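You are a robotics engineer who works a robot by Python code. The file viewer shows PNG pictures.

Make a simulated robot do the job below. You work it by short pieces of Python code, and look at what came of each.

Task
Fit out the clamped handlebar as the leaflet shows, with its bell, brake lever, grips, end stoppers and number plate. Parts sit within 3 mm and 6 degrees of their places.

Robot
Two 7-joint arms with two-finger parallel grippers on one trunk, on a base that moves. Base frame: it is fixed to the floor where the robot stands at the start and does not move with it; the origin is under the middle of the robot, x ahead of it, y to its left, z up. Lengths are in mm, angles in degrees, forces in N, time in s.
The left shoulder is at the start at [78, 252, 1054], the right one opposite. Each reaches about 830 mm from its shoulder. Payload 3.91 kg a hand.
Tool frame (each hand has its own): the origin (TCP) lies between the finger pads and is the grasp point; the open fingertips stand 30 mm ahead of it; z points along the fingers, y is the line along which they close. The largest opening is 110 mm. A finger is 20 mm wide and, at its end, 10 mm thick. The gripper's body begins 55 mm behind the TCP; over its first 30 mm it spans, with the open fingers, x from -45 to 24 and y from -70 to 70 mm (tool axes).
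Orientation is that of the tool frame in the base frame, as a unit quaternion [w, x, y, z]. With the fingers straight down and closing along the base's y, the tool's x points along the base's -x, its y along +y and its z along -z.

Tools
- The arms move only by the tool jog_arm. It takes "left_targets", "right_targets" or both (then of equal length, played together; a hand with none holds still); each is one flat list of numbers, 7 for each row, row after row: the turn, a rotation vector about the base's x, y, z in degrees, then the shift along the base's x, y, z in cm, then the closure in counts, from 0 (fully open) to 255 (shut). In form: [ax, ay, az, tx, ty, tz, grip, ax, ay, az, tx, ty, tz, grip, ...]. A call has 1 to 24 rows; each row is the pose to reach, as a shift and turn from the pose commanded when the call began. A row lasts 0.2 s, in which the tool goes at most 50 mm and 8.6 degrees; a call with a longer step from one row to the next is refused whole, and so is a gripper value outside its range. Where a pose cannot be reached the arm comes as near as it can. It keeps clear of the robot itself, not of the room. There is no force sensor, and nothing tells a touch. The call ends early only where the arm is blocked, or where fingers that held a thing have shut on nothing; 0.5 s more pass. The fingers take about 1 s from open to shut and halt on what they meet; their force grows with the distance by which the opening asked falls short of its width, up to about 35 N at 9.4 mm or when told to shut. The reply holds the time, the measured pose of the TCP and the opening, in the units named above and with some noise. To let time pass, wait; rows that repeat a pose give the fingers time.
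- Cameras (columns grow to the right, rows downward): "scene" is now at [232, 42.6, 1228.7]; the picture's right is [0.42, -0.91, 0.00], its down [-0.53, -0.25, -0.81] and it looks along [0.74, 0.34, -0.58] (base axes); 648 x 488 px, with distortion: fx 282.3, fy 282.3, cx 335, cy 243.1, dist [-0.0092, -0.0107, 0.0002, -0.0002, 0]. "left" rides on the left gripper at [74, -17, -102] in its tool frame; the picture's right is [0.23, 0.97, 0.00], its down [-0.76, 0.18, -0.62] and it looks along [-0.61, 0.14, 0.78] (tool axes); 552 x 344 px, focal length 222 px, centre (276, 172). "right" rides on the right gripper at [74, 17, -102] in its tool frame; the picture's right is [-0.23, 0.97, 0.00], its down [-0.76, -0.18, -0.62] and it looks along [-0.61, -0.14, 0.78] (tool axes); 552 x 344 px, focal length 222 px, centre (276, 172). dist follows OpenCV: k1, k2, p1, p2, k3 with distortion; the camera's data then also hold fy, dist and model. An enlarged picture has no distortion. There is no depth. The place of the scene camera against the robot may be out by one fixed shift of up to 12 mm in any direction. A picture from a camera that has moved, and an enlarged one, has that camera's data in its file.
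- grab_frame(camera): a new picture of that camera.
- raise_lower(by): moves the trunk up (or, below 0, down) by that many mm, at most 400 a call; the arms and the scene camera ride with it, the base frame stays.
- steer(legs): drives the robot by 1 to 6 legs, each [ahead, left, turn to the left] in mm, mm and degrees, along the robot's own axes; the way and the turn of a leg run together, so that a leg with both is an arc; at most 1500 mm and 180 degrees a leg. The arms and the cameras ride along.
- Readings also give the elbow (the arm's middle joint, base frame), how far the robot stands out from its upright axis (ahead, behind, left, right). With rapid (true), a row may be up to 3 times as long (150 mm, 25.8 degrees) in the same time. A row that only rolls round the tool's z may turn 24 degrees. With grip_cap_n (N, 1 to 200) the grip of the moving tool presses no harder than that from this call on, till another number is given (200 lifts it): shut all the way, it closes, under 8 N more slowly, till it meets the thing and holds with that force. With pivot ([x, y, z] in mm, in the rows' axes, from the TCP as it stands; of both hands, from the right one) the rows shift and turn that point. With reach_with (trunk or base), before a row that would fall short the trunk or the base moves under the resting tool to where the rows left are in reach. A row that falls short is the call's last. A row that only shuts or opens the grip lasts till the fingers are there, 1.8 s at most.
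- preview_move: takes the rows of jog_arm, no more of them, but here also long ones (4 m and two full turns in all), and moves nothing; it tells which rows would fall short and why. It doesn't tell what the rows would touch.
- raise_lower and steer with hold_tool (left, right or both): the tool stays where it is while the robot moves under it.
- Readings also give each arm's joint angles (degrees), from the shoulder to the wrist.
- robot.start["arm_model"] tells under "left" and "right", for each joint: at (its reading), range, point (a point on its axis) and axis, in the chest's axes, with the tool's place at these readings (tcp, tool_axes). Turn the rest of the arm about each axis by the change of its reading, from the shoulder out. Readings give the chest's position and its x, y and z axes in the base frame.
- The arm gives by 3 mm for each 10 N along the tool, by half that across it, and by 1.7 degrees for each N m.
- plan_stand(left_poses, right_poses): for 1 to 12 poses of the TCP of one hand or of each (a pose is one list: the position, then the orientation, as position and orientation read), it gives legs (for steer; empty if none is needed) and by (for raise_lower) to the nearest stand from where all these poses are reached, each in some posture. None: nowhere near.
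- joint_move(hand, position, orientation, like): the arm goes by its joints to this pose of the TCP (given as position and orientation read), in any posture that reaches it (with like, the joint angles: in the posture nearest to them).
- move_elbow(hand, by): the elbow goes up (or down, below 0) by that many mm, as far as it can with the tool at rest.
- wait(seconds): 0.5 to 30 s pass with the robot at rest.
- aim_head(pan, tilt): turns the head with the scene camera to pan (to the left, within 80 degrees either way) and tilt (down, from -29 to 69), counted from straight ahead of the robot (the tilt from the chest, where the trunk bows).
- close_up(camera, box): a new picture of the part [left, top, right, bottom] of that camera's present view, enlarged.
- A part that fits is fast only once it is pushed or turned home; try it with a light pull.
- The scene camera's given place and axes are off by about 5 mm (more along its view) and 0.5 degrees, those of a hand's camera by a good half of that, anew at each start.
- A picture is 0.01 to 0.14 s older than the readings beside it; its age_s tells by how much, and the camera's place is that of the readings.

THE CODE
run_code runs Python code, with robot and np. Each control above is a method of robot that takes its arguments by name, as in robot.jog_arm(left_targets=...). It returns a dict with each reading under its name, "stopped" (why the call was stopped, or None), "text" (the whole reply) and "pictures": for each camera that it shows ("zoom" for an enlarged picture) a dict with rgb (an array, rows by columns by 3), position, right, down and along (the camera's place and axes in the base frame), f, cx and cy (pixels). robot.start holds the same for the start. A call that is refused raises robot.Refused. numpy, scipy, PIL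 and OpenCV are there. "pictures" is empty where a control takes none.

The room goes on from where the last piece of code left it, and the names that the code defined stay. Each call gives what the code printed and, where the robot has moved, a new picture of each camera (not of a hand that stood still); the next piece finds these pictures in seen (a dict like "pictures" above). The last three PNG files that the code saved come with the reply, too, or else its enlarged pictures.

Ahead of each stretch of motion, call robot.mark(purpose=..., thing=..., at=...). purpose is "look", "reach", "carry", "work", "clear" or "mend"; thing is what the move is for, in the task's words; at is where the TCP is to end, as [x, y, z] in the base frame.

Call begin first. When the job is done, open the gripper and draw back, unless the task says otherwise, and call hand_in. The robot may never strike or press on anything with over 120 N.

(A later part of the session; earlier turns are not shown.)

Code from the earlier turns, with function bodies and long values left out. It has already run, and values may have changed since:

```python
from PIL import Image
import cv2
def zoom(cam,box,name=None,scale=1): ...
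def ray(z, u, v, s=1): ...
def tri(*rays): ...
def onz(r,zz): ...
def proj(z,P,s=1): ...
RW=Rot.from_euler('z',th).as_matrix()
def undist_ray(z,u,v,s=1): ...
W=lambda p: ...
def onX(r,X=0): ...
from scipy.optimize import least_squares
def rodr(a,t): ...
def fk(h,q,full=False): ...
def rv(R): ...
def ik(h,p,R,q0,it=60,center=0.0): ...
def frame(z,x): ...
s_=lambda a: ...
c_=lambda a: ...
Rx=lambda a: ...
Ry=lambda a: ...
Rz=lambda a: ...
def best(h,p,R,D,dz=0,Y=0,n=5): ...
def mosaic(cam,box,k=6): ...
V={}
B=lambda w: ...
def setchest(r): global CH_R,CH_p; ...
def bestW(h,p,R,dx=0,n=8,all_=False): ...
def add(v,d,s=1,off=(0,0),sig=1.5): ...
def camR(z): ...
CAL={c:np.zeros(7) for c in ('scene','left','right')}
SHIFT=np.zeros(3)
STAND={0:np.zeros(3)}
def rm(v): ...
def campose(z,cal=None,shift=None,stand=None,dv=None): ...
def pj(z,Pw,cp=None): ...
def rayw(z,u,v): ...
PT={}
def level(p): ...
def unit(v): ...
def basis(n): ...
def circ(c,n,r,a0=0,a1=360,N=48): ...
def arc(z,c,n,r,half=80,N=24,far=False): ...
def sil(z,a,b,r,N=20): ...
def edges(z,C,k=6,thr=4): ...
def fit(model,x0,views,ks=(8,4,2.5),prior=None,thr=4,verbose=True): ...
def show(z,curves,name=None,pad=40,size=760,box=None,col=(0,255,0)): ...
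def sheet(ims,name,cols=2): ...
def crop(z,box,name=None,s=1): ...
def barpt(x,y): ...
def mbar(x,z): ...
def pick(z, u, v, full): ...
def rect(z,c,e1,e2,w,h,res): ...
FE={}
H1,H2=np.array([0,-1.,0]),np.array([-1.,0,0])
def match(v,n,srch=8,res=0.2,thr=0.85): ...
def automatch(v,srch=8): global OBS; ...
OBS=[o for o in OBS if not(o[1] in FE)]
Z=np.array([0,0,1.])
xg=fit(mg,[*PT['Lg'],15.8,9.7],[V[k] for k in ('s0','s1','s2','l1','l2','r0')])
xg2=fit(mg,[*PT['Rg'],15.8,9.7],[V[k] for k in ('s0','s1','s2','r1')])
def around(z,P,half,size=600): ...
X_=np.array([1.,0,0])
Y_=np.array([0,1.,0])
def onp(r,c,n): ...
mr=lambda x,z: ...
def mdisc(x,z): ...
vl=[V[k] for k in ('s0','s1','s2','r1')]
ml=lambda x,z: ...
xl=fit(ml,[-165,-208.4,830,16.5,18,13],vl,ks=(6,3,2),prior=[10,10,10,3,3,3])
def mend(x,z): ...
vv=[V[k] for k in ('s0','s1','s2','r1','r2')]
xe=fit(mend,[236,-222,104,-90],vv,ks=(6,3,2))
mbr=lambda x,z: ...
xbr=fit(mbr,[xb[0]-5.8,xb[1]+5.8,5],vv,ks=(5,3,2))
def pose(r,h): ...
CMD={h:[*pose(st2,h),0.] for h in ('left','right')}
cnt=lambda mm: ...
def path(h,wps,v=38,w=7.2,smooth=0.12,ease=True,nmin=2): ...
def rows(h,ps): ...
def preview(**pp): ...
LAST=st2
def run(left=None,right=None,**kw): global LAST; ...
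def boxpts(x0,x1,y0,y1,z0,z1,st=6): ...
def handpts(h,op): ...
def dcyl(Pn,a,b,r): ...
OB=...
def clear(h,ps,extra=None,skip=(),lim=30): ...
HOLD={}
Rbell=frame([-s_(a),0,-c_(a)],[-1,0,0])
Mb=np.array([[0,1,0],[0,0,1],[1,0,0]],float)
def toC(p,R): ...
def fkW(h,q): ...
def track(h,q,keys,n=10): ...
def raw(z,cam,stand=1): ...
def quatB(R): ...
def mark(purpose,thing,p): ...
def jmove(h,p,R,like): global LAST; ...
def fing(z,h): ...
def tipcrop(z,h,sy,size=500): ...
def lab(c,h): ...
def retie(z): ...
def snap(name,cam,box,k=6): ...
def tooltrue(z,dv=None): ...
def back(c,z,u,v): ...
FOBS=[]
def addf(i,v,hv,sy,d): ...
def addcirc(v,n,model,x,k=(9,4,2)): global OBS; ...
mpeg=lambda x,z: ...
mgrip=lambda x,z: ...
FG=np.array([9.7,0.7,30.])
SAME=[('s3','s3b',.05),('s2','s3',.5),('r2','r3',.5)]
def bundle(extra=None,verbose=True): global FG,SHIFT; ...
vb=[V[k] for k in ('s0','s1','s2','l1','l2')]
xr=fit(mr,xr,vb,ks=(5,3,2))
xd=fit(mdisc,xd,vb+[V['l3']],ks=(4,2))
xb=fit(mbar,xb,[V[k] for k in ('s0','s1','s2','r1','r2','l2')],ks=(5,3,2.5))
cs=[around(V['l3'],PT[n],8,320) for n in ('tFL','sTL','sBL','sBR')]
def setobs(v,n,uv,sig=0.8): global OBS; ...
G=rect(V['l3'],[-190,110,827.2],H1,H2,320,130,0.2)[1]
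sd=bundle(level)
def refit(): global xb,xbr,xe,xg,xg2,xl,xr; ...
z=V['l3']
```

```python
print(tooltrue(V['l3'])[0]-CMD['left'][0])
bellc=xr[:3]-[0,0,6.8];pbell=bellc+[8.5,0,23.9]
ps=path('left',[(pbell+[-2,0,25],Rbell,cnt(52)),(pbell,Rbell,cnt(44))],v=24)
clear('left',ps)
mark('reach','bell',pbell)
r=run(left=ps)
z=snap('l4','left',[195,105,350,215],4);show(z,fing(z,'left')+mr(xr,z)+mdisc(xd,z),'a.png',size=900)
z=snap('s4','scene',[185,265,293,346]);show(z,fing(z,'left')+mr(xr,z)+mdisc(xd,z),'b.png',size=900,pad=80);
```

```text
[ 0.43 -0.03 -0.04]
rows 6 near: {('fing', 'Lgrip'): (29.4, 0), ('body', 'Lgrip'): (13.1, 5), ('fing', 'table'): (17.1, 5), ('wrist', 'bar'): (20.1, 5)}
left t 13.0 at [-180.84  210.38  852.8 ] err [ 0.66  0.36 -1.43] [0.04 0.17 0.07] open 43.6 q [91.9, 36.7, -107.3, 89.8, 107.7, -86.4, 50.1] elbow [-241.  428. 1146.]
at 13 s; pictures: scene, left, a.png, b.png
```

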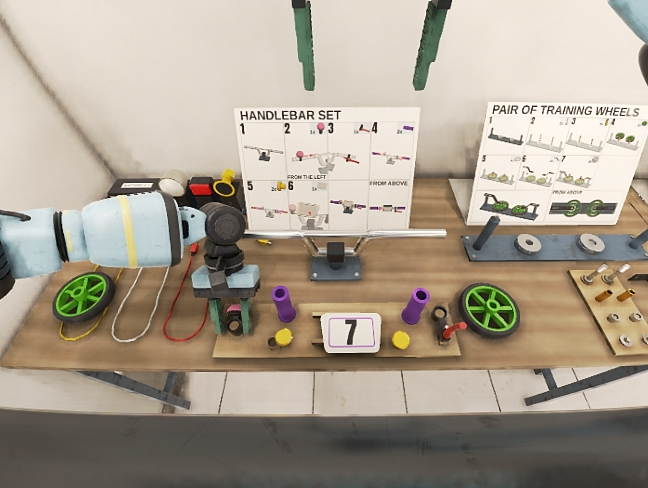

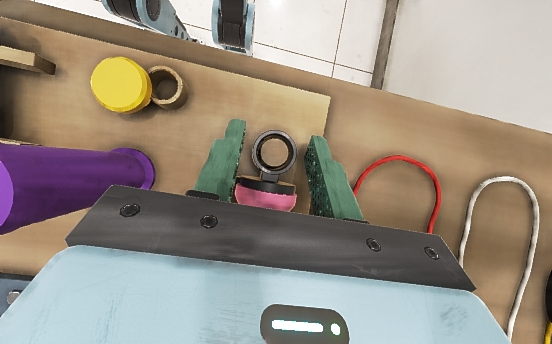

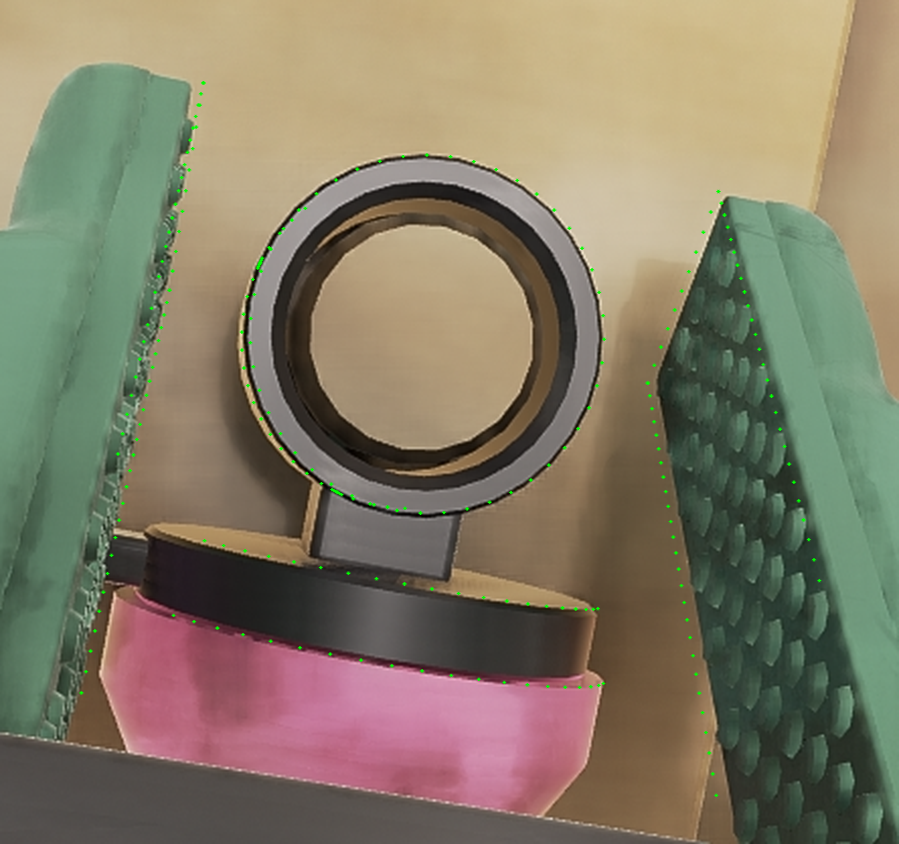

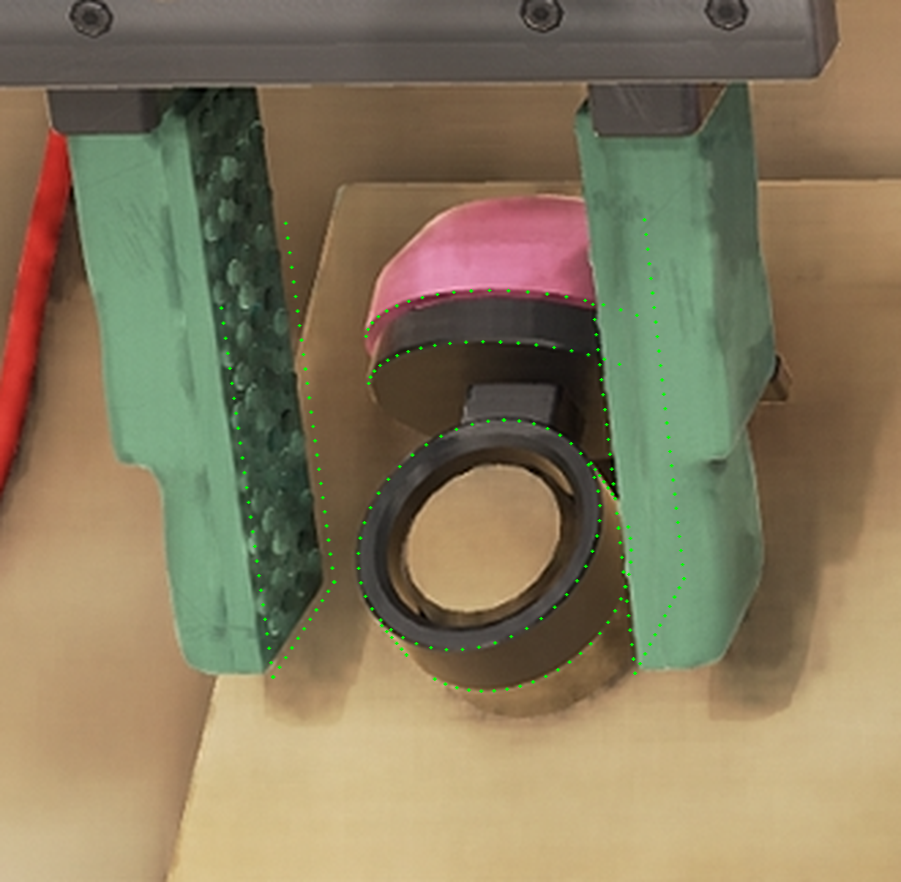

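```python
pg=pbell+[-0.6,-0.3,1.3]
r=run(left=[(pg,Rbell,cnt(40)),(pg,Rbell,255)])
z=snap('l5','left',[205,115,343,201],4);show(z,fing(z,'left')+mr(xr,z)+mdisc(xd,z),'a.png',size=800);
```

```text
left t 13.8 at [-182.22  209.97  853.7 ] err [-0.12  0.24 -1.83] [0.04 0.17 0.07] open 28.4 q [92.0, 36.8, -107.1, 90.1, 107.7, -86.5, 50.4] elbow [-243.  428. 1144.]
at 14 s; pictures: scene, left, a.png
```

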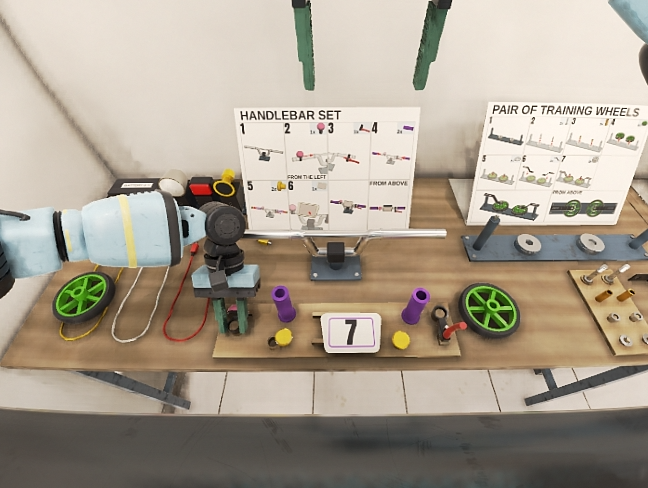

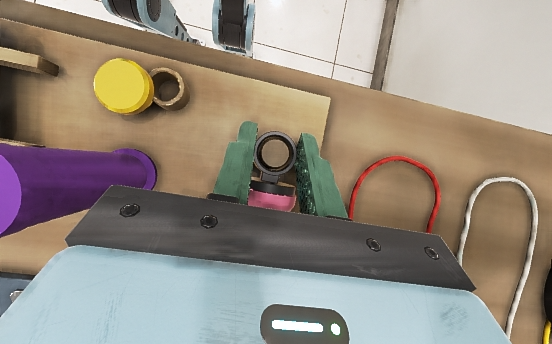

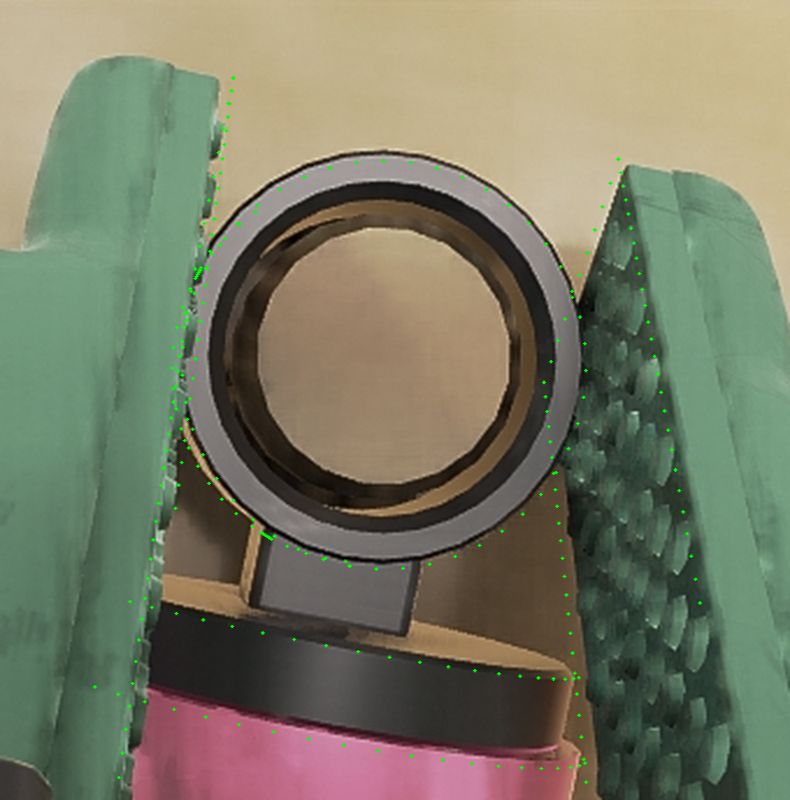

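```python
HOLD['left']=28.4
ptrue=np.array([-181.6,210.1,854.0]);offb=ptrue-bellc
bellpts=np.vstack([circ(bellc+[0,0,s],Z,14.8,N=16) for s in(-7,7)]+[circ(bellc+[x,0,0],X_,rr,N=16) for x,rr in((20,19),(26,21),(36,19),(44,5))]+[bellc+[22,-32,0]])
held=(bellpts-ptrue)@Rbell
Rb2=Mb@Rbell
def bellat(y): return barpt(xb,y)+Mb@offb
def mid(R0,R1,f): return rm(f*rv(R1@R0.T))@R0
up=[(pg+[0,0,h],Rbell,255) for h in (4,12,25)]
save=CMD['left'];CMD['left']=list(up[-1])
ps=up+path('left',[(pg+[0,8,55],mid(Rbell,Rb2,0.05),255),([-105,290,950],mid(Rbell,Rb2,0.6),255),(bellat(272),Rb2,255),(bellat(251)+[0,0,1],Rb2,255)],w=7.8,smooth=0.2)
CMD['left']=save
clear('left',ps[2:],held);preview(left=ps);
```

```text
rows 19 near: {('body', 'Lgrip'): (20.5, 0), ('held', 'table'): (29.0, 0), ('held', 'bar'): (10.0, 18), ('fing', 'bar'): (13.3, 18)}
preview: every row is in reach
at 14 s; pictures: scene
```

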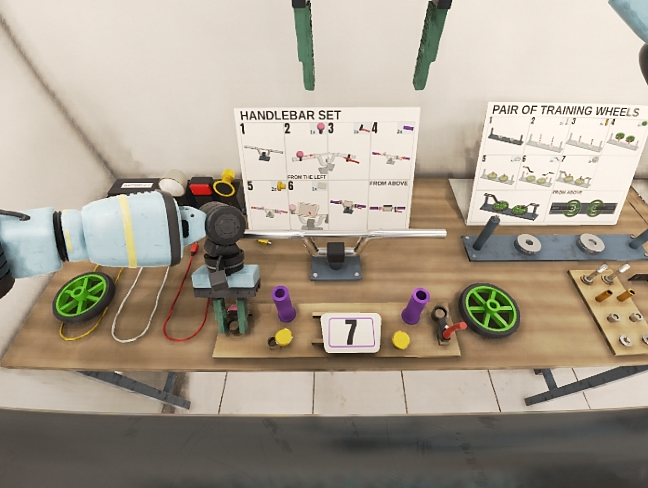

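```python
mark('carry','bell',bellat(xe[2]+6.8))
r=run(left=ps)
z=snap('l6','left',[200,110,350,215]);z2=snap('s6','scene',[170,195,380,290])
def mbell(x,z):
    c=x[:3];R=rm(np.radians(x[3:6]))@Mb;n=R@Z
    return [circ(c+n*6.8,n,14.5),circ(c-n*6.8,n,14.5),circ(c+R@X_*19.5,R@X_,19.2),circ(c+R@X_*25.3,R@X_,20.9)]
p,R=pose(LAST,'left');xbl=np.r_[p-R@Rbell.T@offb,0,0,0];print(xbl,barpt(xb,250))
E=[circ(barpt(xb,xe[0]),Y_,11),circ(barpt(xb,xe[0]),Y_,9)]
show(z,mbell(xbl,z)[:1]+E,'a.png',size=900,pad=120);show(z2,mbell(xbl,z2)+E,'b.png',size=900,pad=60);
```

```text
left t 18.5 at [-28.41 274.29 934.  ] err [ 1.62 -0.38 -0.53] [0.08 0.12 0.  ] open 28.4 q [78.7, 54.4, -77.9, 75.1, 133.8, -65.0, -89.4] elbow [-317.  505. 1127.]
[-28.5  250.63 925.57   0.     0.     0.  ] [-30.11 250.   925.14]
at 18 s; pictures: scene, left, a.png, b.png
```

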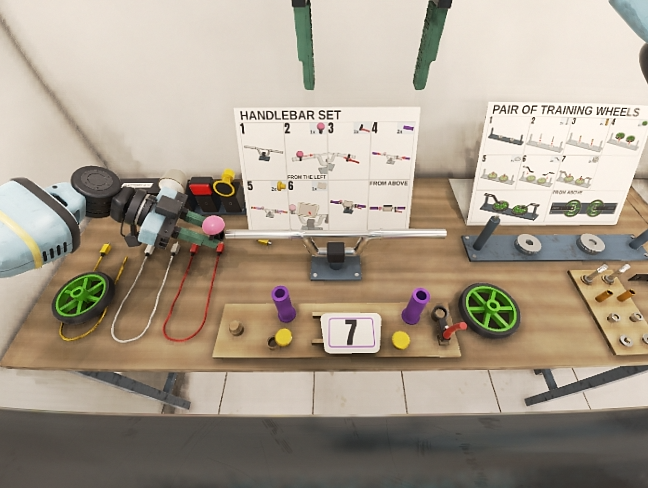

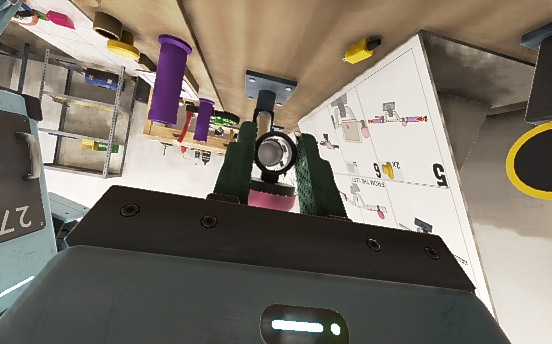

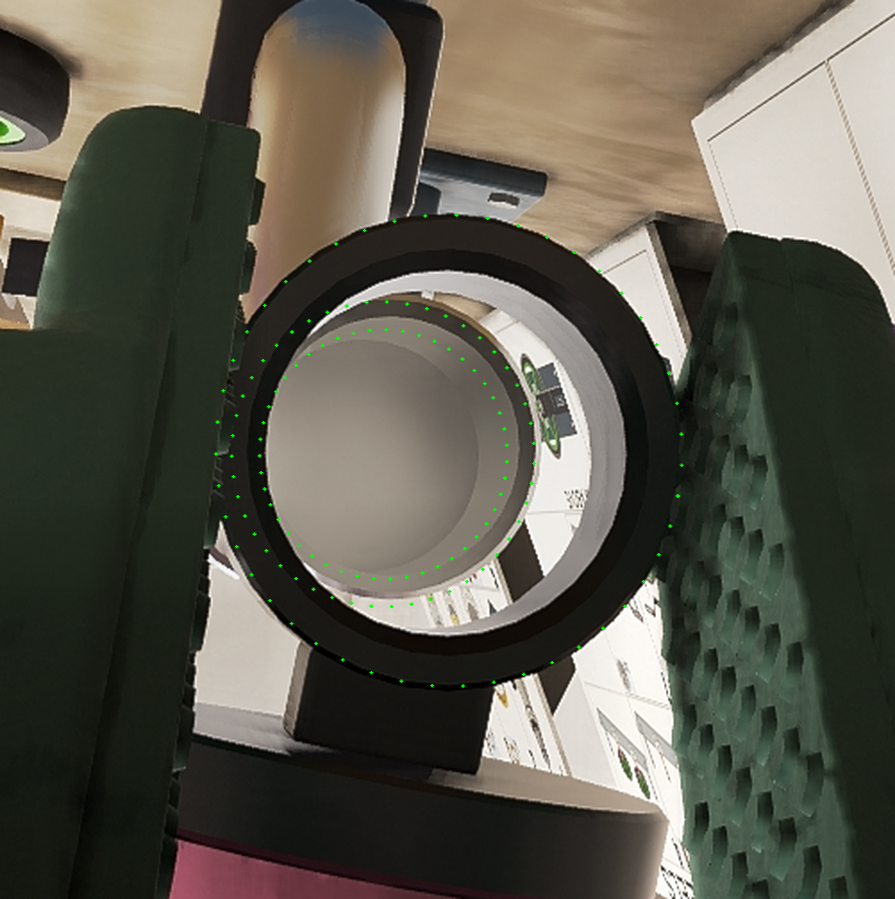

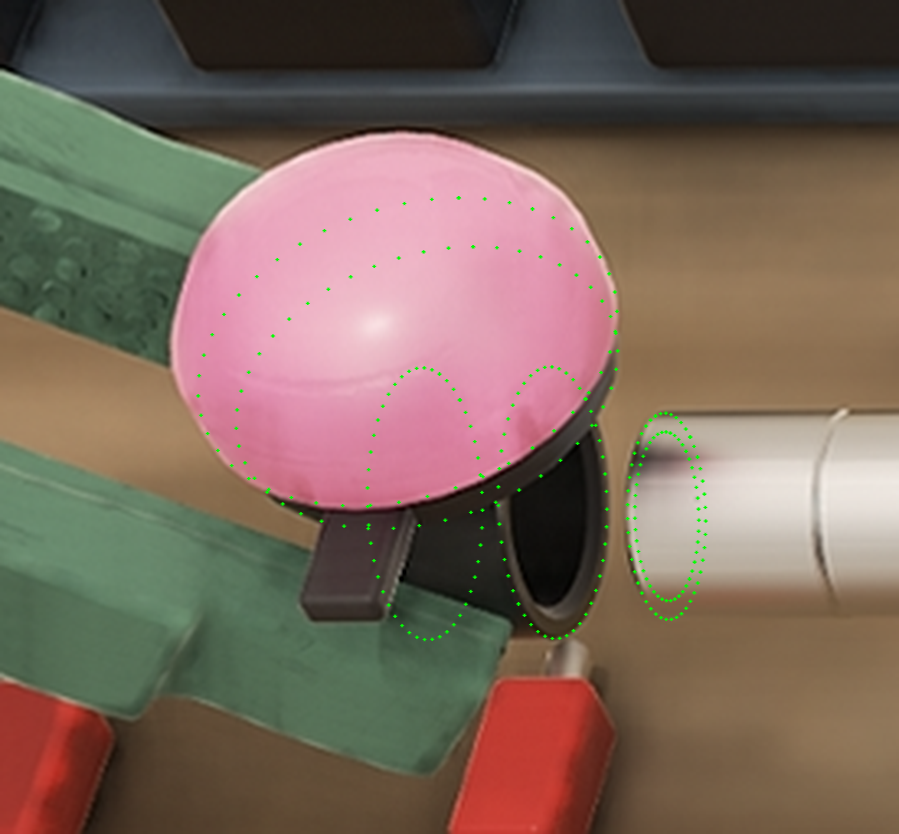

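```python
z=V['l6']
d1=fit(lambda e,zz:[circ(xbl[:3]+[e[0],6.8,e[1]],Y_,e[2])],[0,0,14.7],[z],ks=(6,3,2))
d2=fit(lambda e,zz:[circ(barpt(xb,xe[0])+[e[0],0,e[1]],Y_,e[2],-100,100)],[0,-0.5,10.9],[z],ks=(3,2),prior=[9,9,.02])
corr=(barpt(xb,xe[0])+[d2[0],0,d2[1]])-(xbl[:3]+[d1[0],0,d1[1]]);corr[1]=0;print(corr)
assert np.linalg.norm(corr-[-1.6,0,-0.9])<0.8
p0=CMD['left'][0]+corr
r=run(left=[(p0+[0,-d,0],Rb2,255) for d in (2,5,8,10,12,14,16,19,23,28,32)])
z=snap('l7','left',[200,110,350,215]);z2=snap('s7','scene',[190,195,298,276])
p,R=pose(LAST,'left');xbl=np.r_[p-R@Rbell.T@offb,0,0,0];print(xbl)
sheet([show(z,mbell(xbl,z)[:1]+E,size=750,pad=100),show(z2,mbell(xbl,z2)+E,size=750,pad=60)],'a.png')
```

```text
fit [-0.15  0.13 14.63] n,med [(39, 0.19)]
fit [ 0.03 -0.66 10.92] n,med [(42, 0.55)]
[-1.46  0.   -1.22]
left t 20.9 at [-30.85 243.55 932.2 ] err [ 0.64  0.88 -1.11] [0.18 0.07 0.1 ] open 28.4 q [78.3, 53.0, -77.9, 78.8, 131.5, -61.2, -85.4] elbow [-312.  502. 1124.]
[-30.89 219.91 923.73   0.     0.     0.  ]
at 21 s; pictures: scene, left, a.png
```

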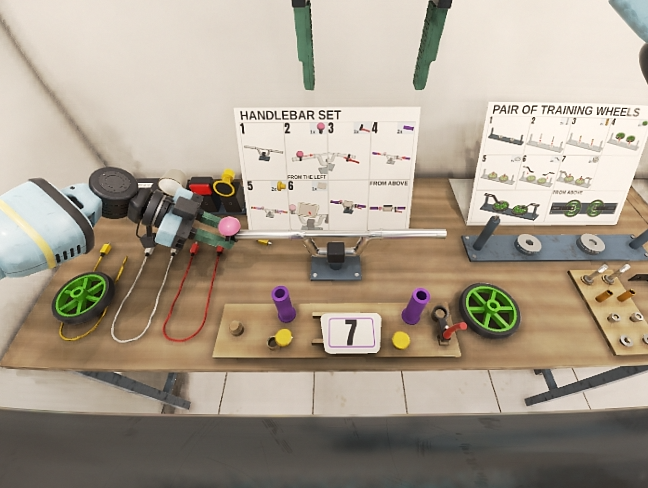

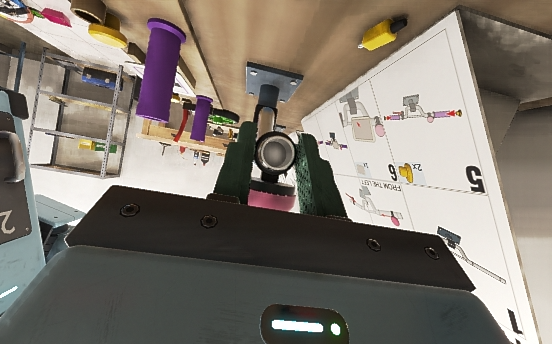

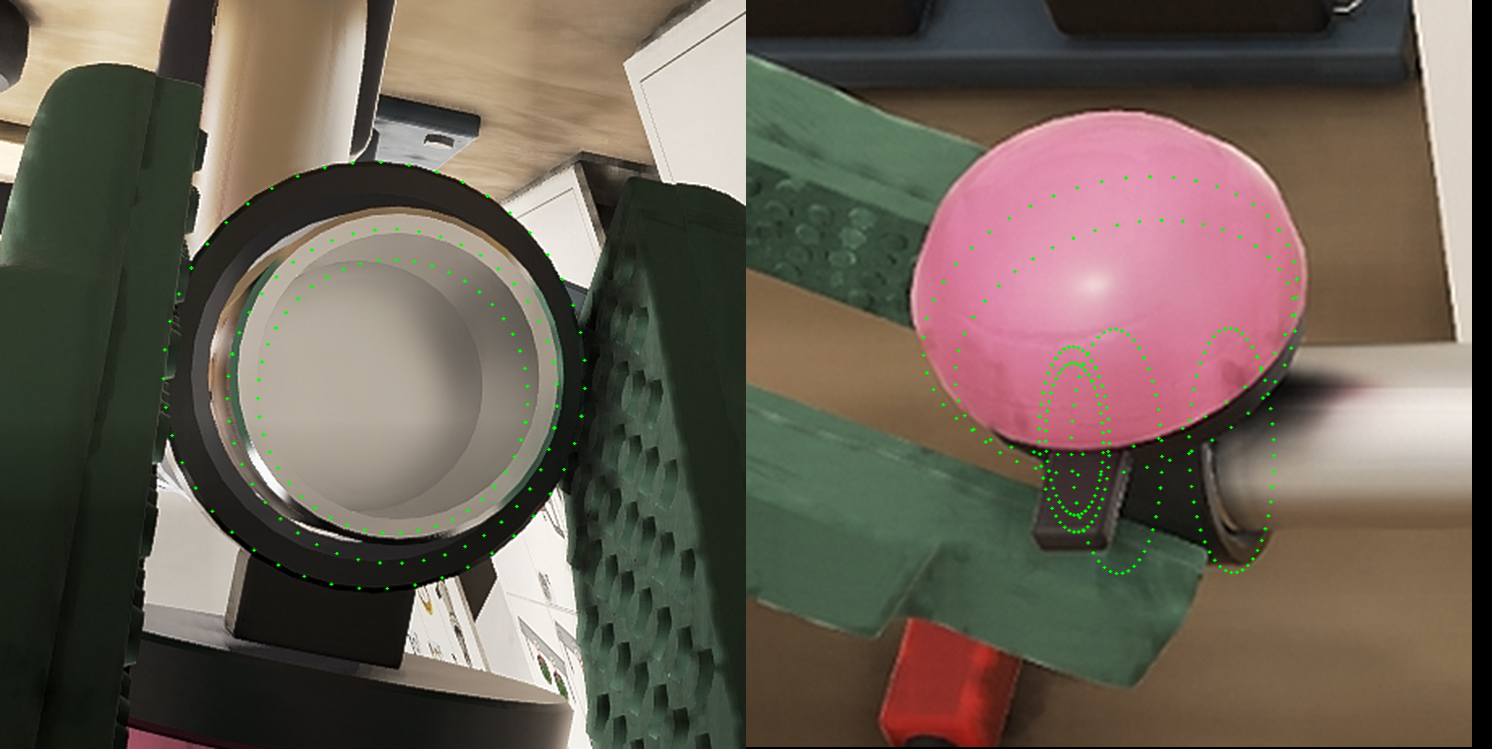

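```python
ps=path('left',[(p0+[-0.2,-132,0.2],Rb2,255)],v=14)
clear('left',ps)
r=run(left=ps)
def bellcheck():
    global xbl
    z2=snap('s7','scene',[195,175,330,270]);z3=snap('r7','right',[340,15,440,75])
    p,R=pose(LAST,'left');xbl=np.r_[p-R@Rbell.T@offb,0,0,0];print(xbl)
    Ec=[circ(barpt(xb,xe[2]),Y_,12.6)]
    sheet([show(z2,mbell(xbl,z2)[1:2]+Ec,size=750,pad=90),show(z3,mbell(xbl,z3)[1:2]+Ec,size=750,pad=90)],'a.png');Image.fromarray(z2['rgb']).save('b.png')
bellcheck()
```

```text
rows 9 near: {('fing', 'bar'): (1.7, 8), ('body', 'bar'): (10.2, 6)}
left t 23.0 at [-30.93 143.66 933.6 ] err [0.76 0.98 0.09] [0.26 0.06 0.29] open 28.4 q [81.1, 45.1, -82.6, 84.3, 126.2, -50.7, -74.5] elbow [-278.  466. 1118.]
[-30.89 120.02 925.1    0.     0.     0.  ]
at 23 s; pictures: scene, left, a.png, b.png
```

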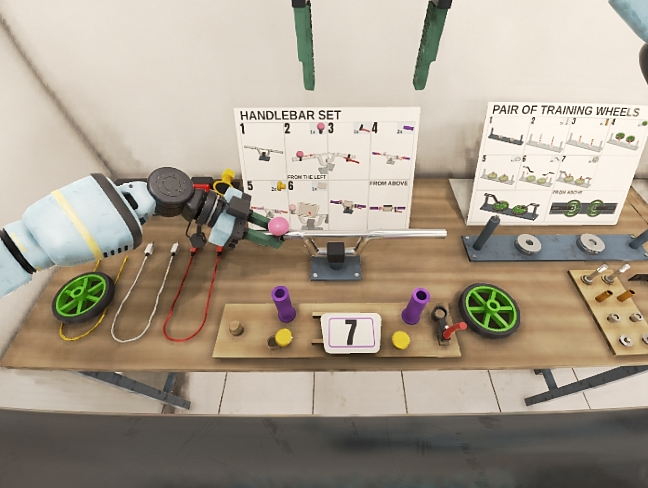

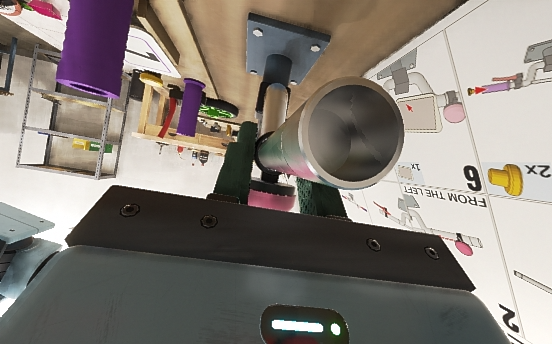

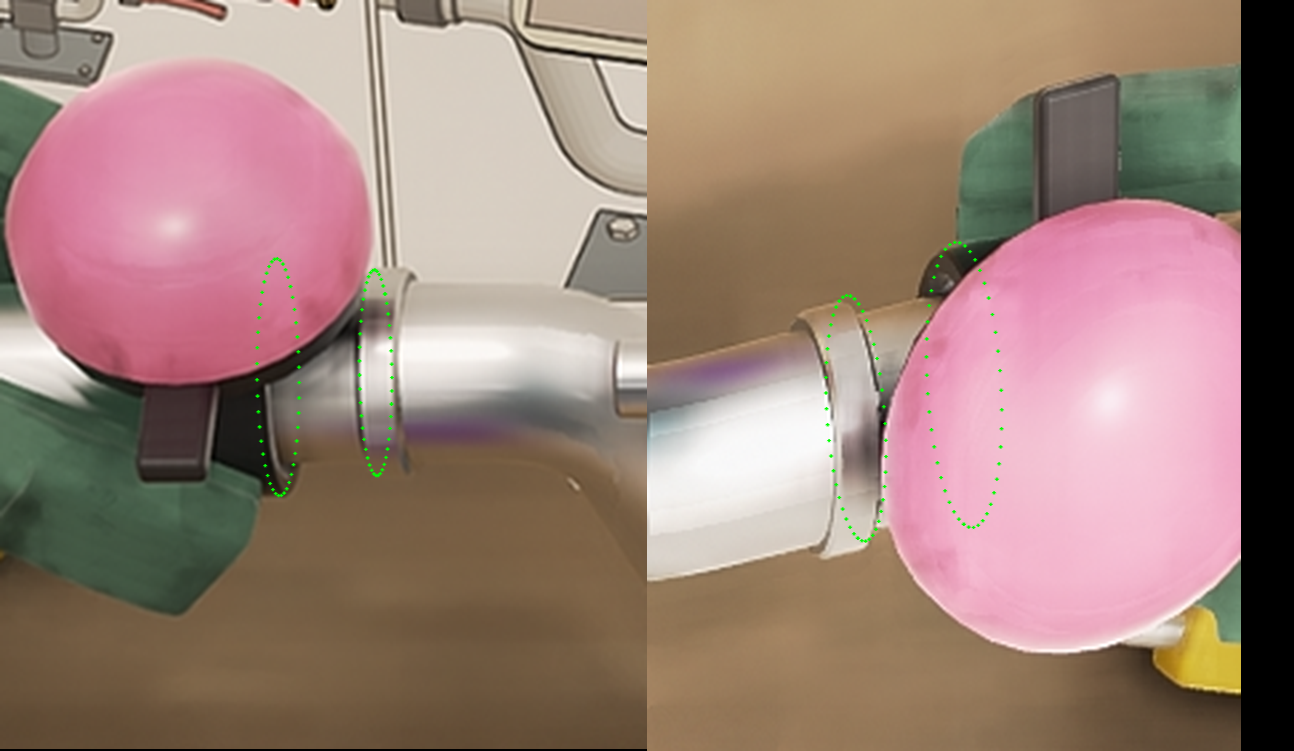

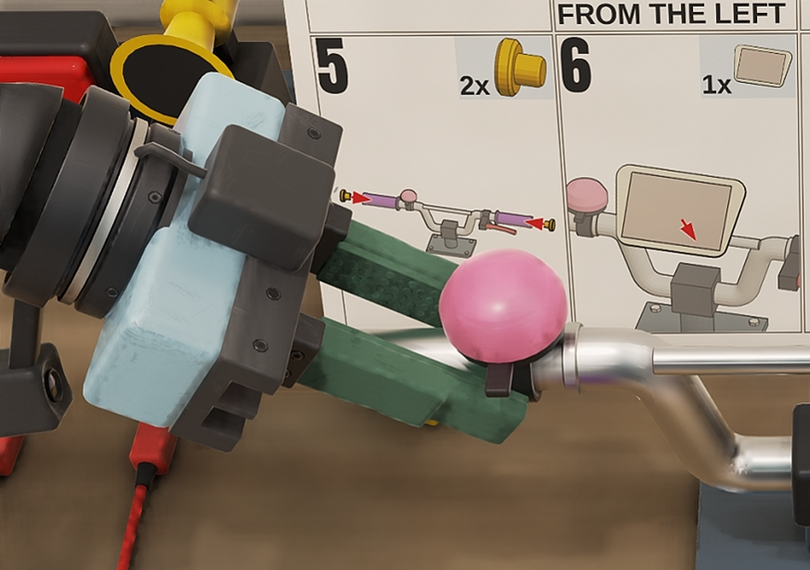

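```python
mark('work','bell',bellat(xe[2]+6.8))
p1=CMD['left'][0].copy()
r=run(left=[(p1+[0,-d,0],Rb2,255) for d in (3,6,9,11,13,15,16.5)])
bellcheck()
```

```text
left t 24.6 at [-29.6  132.68 933.8 ] err [2.1  6.51 0.29] [0.37 0.08 0.17] open 28.4 q [81.4, 43.8, -82.7, 84.3, 125.0, -50.1, -73.0] elbow [-273.  459. 1115.]
[-29.61 109.06 925.25   0.     0.     0.  ]
at 25 s; pictures: scene, left, a.png, b.png
```

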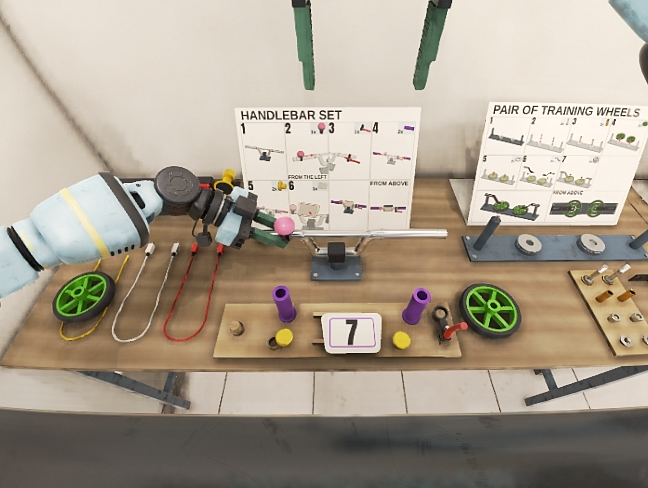

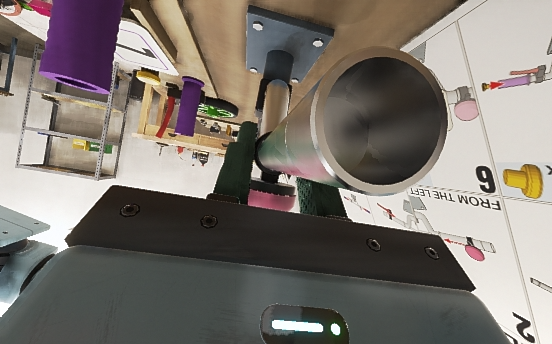

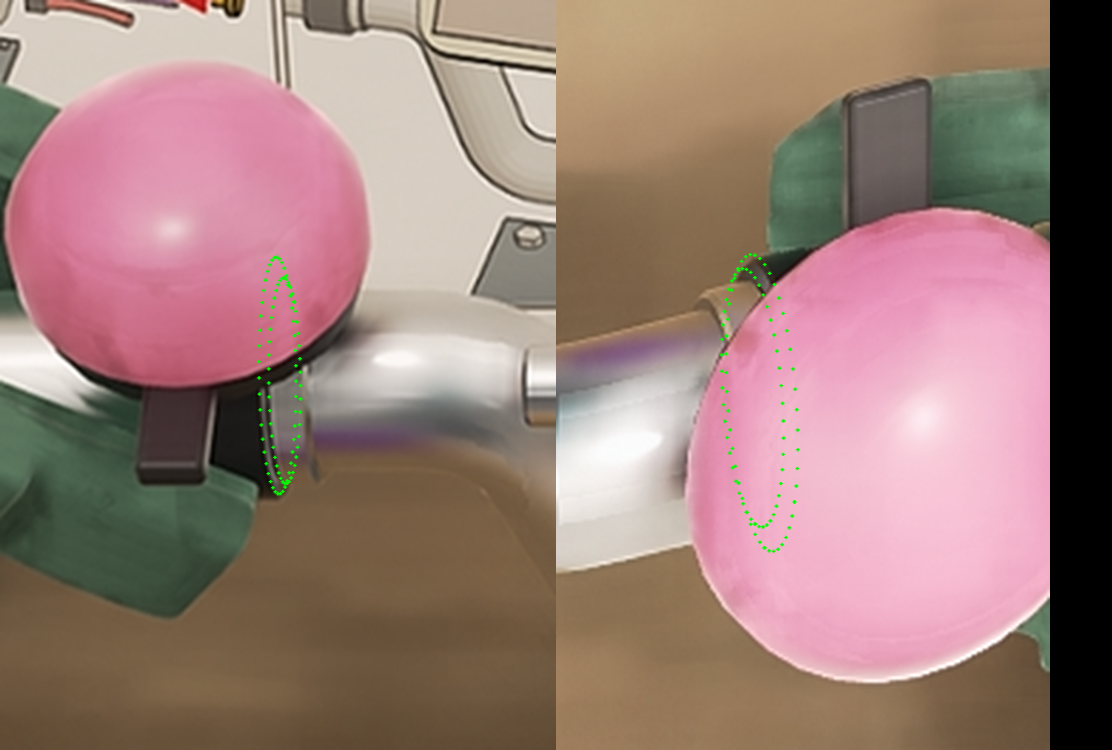

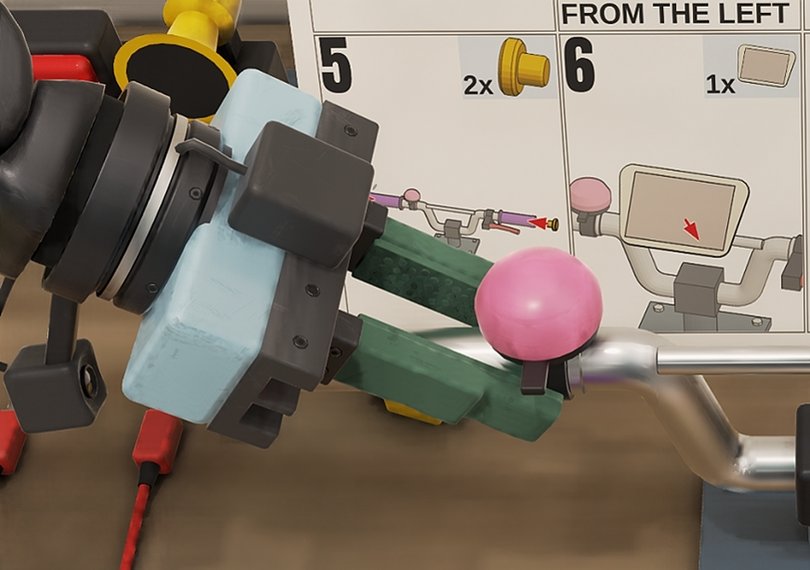

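```python
za=snap('la','left',[290,30,470,210],2);sa=V['s7']
r=run(left=[(p1+[0,-d,0],Rb2,255) for d in (13,10.5,8.8)])
zb=snap('lb','left',[290,30,470,210],2);sb=snap('s8','scene',[195,175,330,270])
def diffim(a,b):
    h=min(a.shape[0],b.shape[0]);w=min(a.shape[1],b.shape[1]);g=lambda i:cv2.cvtColor(i[:h,:w],cv2.COLOR_RGB2GRAY)
    return np.stack([g(a),g(b),g(b)],-1)
sheet([diffim(za['rgb'],zb['rgb']),diffim(sa['rgb'],sb['rgb'])],'a.png')
def pinkc(z):
    a=z['rgb'].astype(int);m=((a[...,0]-a[...,1]>45)&(a[...,2]-a[...,1]>10)&(a[...,0]>150)).astype(np.uint8)
    n,lb,st,ce=cv2.connectedComponentsWithStats(m);i=1+st[1:,4].argmax();return ce[i],st[i]
print(pinkc(sa),pinkc(sb))
```

```text
Traceback (most recent call last):
  File "code38", line 1, in <module>
    za=snap('la','left',[290,30,470,210],2);sa=V['s7']
  File "code27", line 8, in snap
    def snap(name,cam,box,k=6): return retie(_snap(name,cam,box,k))
                                             ~~~~~^^^^^^^^^^^^^^^^
  File "code25", line 2, in snap
    z=mosaic(cam,box,k);z['stand']=1;z['tool']={h:pose(LAST,h) for h in ('left','right')};z['op']={h:LAST[h+'_opening'] for h in ('left','right')};V[name]=z;return z
  File "code11", line 6, in mosaic
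    T=[robot.close_up(camera=cam,box=[float(x),float(y),float(x+tw),float(y+thh)])['pictures']['zoom'] for y in ys for x in xs]
       ~~~~~~~~~~~~~~^^^^^^^^^^^^^^^^^^^^^^^^^^^^^^^^^^^^^^^^^^^^^^^^^^^^^^^^^^^^^
Refused: 566.0 is not a number from 0 to 552
at 25 s; pictures: none, as the robot has not moved
```

```python
za=snap('la','left',[240,35,470,205],2);sa=V['s7']
r=run(left=[(p1+[0,-d,0],Rb2,255) for d in (13,10.5,8.8)])
zb=snap('lb','left',[240,35,470,205],2);sb=snap('s8','scene',[195,175,330,270])
def diffim(a,b):
    h=min(a.shape[0],b.shape[0]);w=min(a.shape[1],b.shape[1]);g=lambda i:cv2.cvtColor(i[:h,:w],cv2.COLOR_RGB2GRAY)
    return np.stack([g(a),g(b),g(b)],-1)
sheet([diffim(za['rgb'],zb['rgb']),diffim(sa['rgb'],sb['rgb'])],'a.png')
def pinkc(z):
    a=z['rgb'].astype(int);m=((a[...,0]-a[...,1]>45)&(a[...,2]-a[...,1]>10)&(a[...,0]>150)).astype(np.uint8)
    n,lb,st,ce=cv2.connectedComponentsWithStats(m);i=1+st[1:,4].argmax();return ce[i],st[i]
print(pinkc(sa),pinkc(sb))
```

```text
left t 25.2 at [-29.6  132.68 933.8 ] err [ 2.1  -1.19  0.29] [0.37 0.08 0.17] open 28.4 q [81.2, 44.0, -82.5, 84.4, 125.1, -50.2, -73.1] elbow [-273.  459. 1115.]
(array([538.45, 304.56]), array([  476,   249,   125,   111, 10838], dtype=int32)) (array([533.29, 305.35]), array([  471,   250,   125,   111, 10868], dtype=int32))
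at 25 s; pictures: scene, a.png
```

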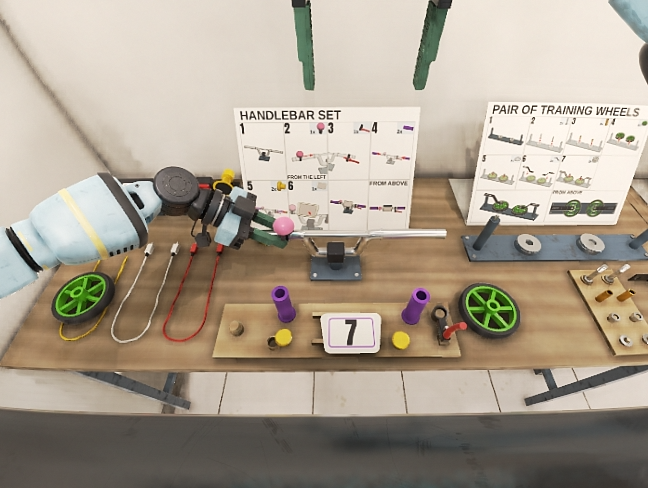

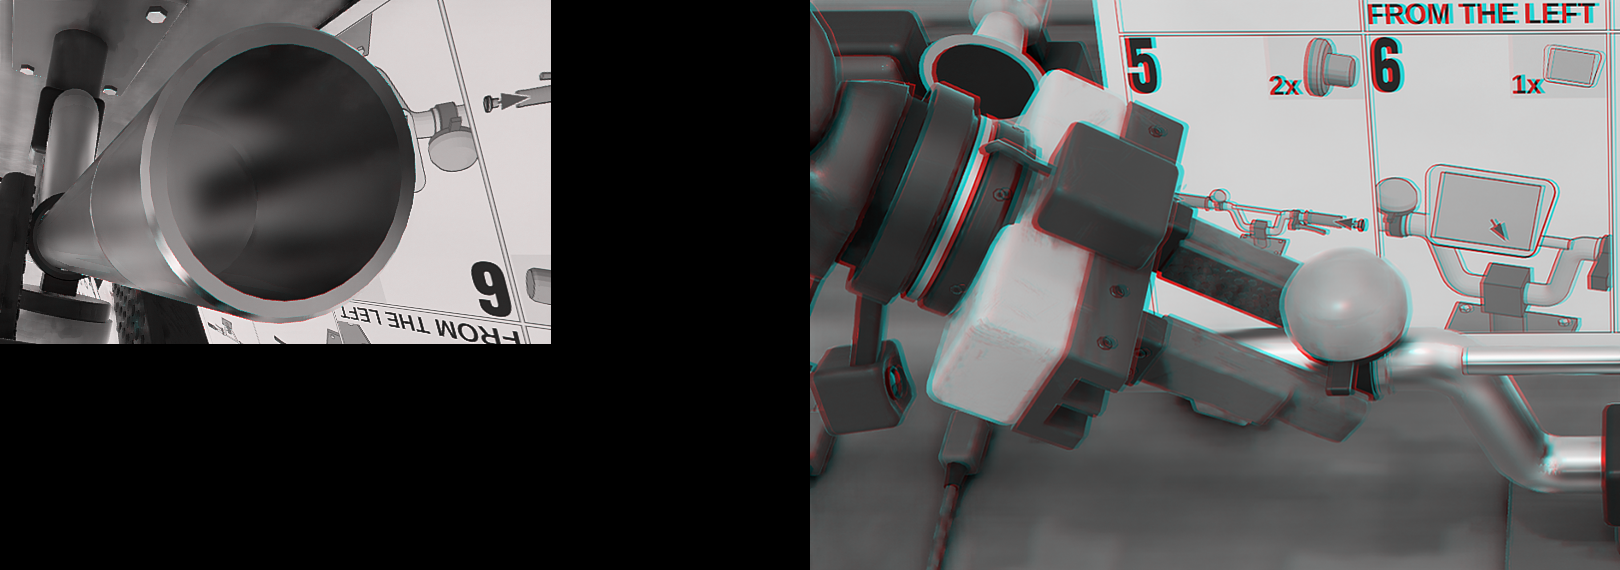

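```python
OB['bell']=(barpt(xb,108.5)+[0,0,19],barpt(xb,108.5)+[0,0,45],21)
tg=12;Rg=frame([s_(tg),0,-c_(tg)],[-1,0,0])
pgL=np.array([xg[0],xg[1],882.])-Rg[:,2]*10
pn=p1+[0,-11,0]
rel=[(pn,Rb2,255),(pn,Rb2,cnt(52))]
save=CMD['left'];CMD['left']=list(rel[-1])
ps=rel+path('left',[(pn-Rb2[:,2]*45+[0,0,12],Rb2,cnt(56)),(pn+[-5,65,75],mid(Rb2,Rg,0.08),cnt(60)),(pgL+[15,15,95],mid(Rb2,Rg,0.9),cnt(60)),(pgL+[0,0,62],Rg,cnt(60))],w=8,smooth=0.2)
CMD['left']=save
clear('left',ps[1:]);preview(left=ps);
```

```text
rows 17 near: {('fing', 'bar'): (13.5, 0), ('fing', 'bell'): (6.4, 0), ('body', 'bar'): (10.2, 0), ('cam', 'bar'): (22.7, 0), ('fing', 'Lgrip'): (21.6, 16)}
preview: every row is in reach
at 25 s; pictures: scene
```

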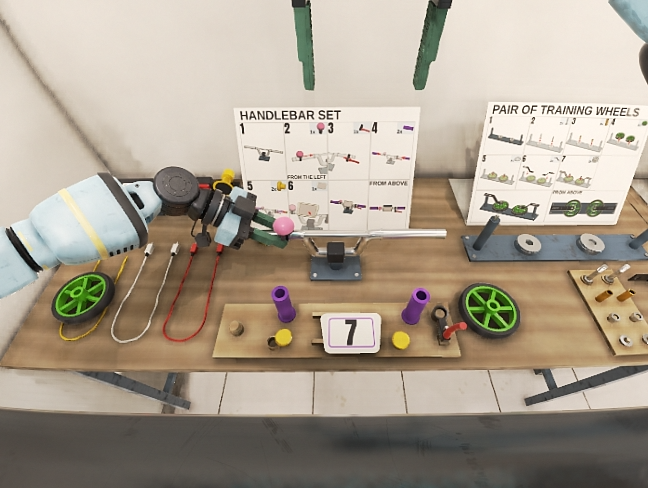

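```python
save=CMD['left'];CMD['left']=list(rel[-1])
ps=rel+path('left',[(pn-Rb2[:,2]*45+[0,0,12],Rb2,cnt(56)),(pn+[-15,65,80],mid(Rb2,Rg,0.12),cnt(60))],v=28,smooth=0.3)
CMD['left']=save
clear('left',ps[1:])
mark('clear','bell',ps[-1][0])
r=run(left=ps)
z2=snap('s9','scene',[205,102,475,365]);z3=snap('r9','right',[150,20,445,190])
xbl=np.r_[barpt(xb,xe[2]+7),0,0,0]
def register(v,srch=6):
    """refine one view's own pose on the fixed features"""
    z=V[v];M=[(n,match(v,n,srch)) for n in FE if n not in MOVED];M=[(n,u) for n,u in M if u is not None]
    if not M: print(v,'no features');return
    Pn=np.array([PT[n] for n,u in M]);U=np.array([u for n,u in M]);sg=np.array([1.2,1.2,1.2,.1,.1,.1] if z['cam']=='scene' else [.7,.7,.7,.08,.08,.08])
    s=least_squares(lambda d:np.r_[((pj(z,Pn,campose(z,dv=d))-U)/0.6).ravel(),d/sg],np.zeros(6),loss='soft_l1',f_scale=2)
    z['dv']=s.x;print(v,len(M),'features, dv',RW.T@s.x[:3],s.x[3:],'med',np.median(np.abs(s.fun[:-6]))*0.6)
MOVED=set()
register('s9');register('r9')
sheet([show(z2,mbell(xbl,z2)[1:],size=750,pad=50),show(z3,mbell(xbl,z3)[1:],size=750,pad=50)],'a.png')
```

```text
rows 7 near: {('fing', 'bar'): (13.5, 0), ('fing', 'bell'): (6.4, 0), ('body', 'bar'): (10.2, 0), ('cam', 'bar'): (22.7, 0)}
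left t 27.4 at [ -46.44  196.97 1014.2 ] err [0.26 0.3  0.69] [-0.03  0.04  0.17] open 59.4 q [90.4, 57.6, -83.4, 98.0, 121.9, -51.1, -53.8] elbow [-318.  519. 1171.]
s9 29 features, dv [-0.04 -0.01 -0.16] [-0.  0.  0.] med 0.06605720361929457
r9 16 features, dv [-0.8  -0.3   0.07] [-0.05  0.04  0.16] med 0.07629810618129797
at 27 s; pictures: scene, left, a.png
```

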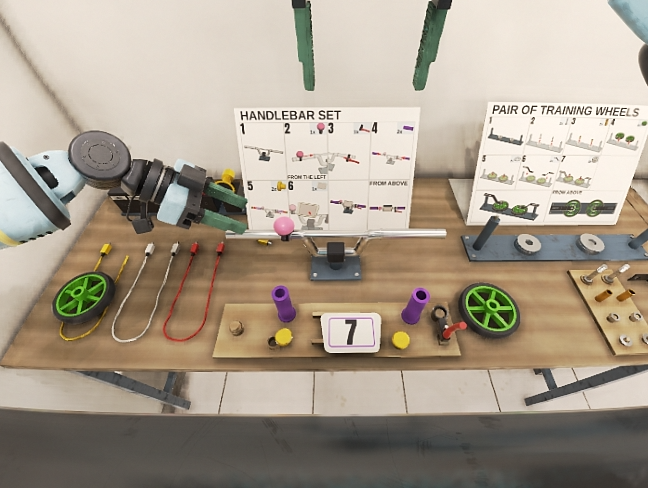

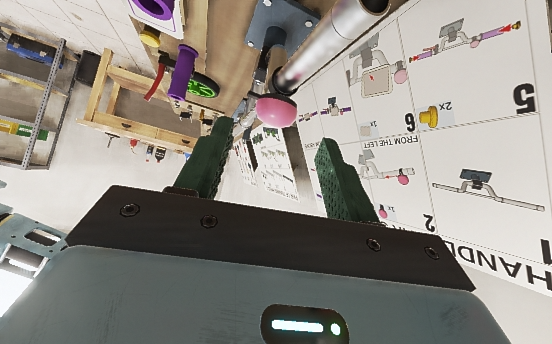

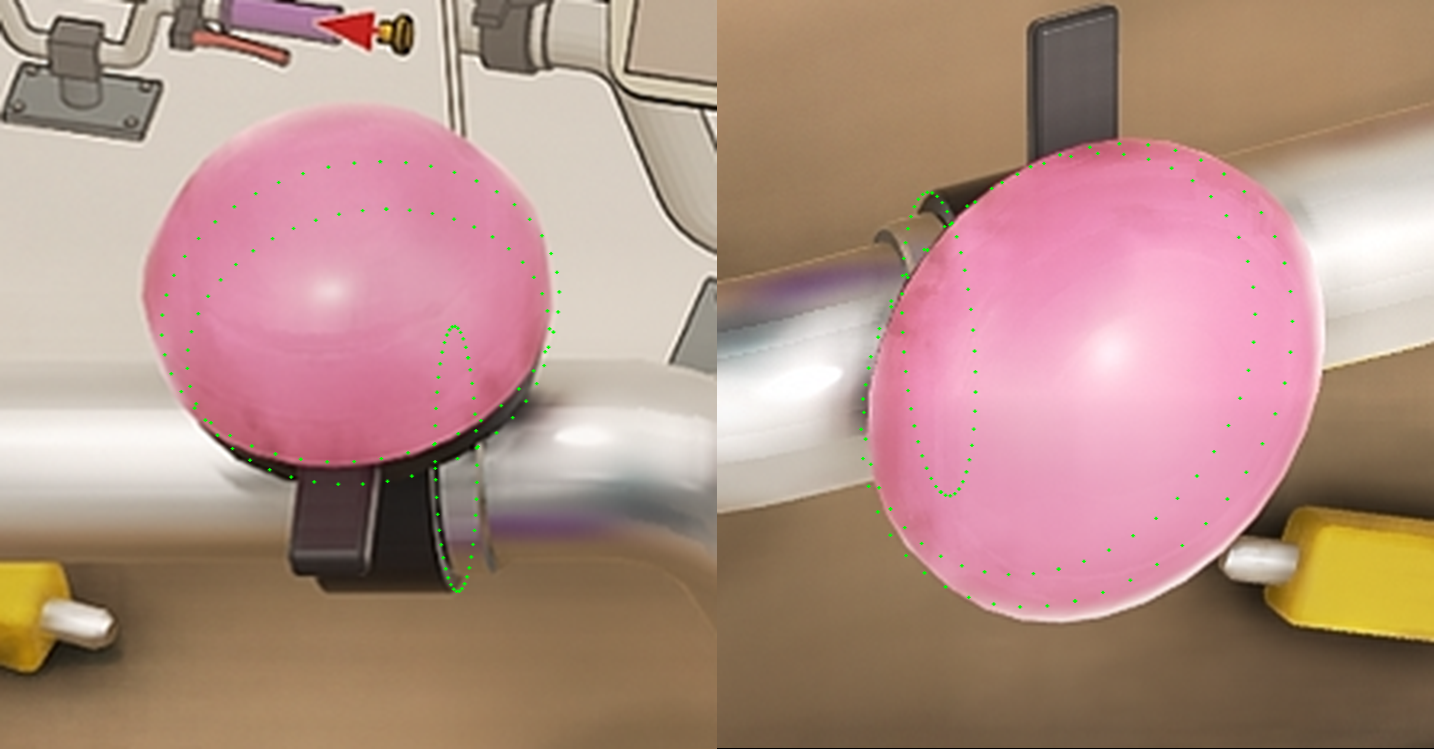

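```python
Rg1=Rz(-30)@Rg
pg1=np.array([xg2[0],xg2[1],882.])-Rg1[:,2]*10
RgL=Rx(-90)@Rg
track('left',LAST['left_joint angles'],[('pre',pg1+[0,0,70],Rg1),('grip',pg1,Rg1),('up',pg1+[0,0,130],Rg1),('start',[-33,332,925],RgL),('home',[-33,220,925],RgL)])
ps=path('left',[([-130,90,1030],mid(CMD['left'][1],Rg1,0.45),cnt(60)),(pg1+[0,8,95],Rg1,cnt(60)),(pg1+[0,0,55],Rg1,cnt(60))],w=8,smooth=0.25)
clear('left',ps);preview(left=ps)
preview(left=[ps[4],ps[8],ps[-1],(pg1,Rg1,100),(pg1+[0,0,130],Rg1,100),(np.array([-33,345,925]),RgL,100),(np.array([-33,210,925]),RgL,100)]);
```

```text
pre [ 99.  -8. -96.  88.  72. -80.  68.] min margin 15 err 0.0 elbow [-192.  175. 1181.]
grip [ 88.  -9. -97.  83.  62. -78.  66.] min margin 14 err 0.0 elbow [-206.  174. 1120.]
up [109.  -8. -95.  89.  82. -80.  69.] min margin 15 err 0.0 elbow [-190.  175. 1237.]
start [ 44.  38. -18.  56. 133. -87. -10.] min margin 28 err 0.0 elbow [-365.  453.  999.]
home [ 37.  29. -14.  72. 122. -75.  -1.] min margin 29 err 0.0 elbow [-380.  407.  957.]
rows 13 near: {('fing', 'bell'): (27.4, 2), ('fing', 'Rgrip'): (17.0, 12)}
preview: every row is in reach
preview: every row is in reach
at 27 s; pictures: scene
```

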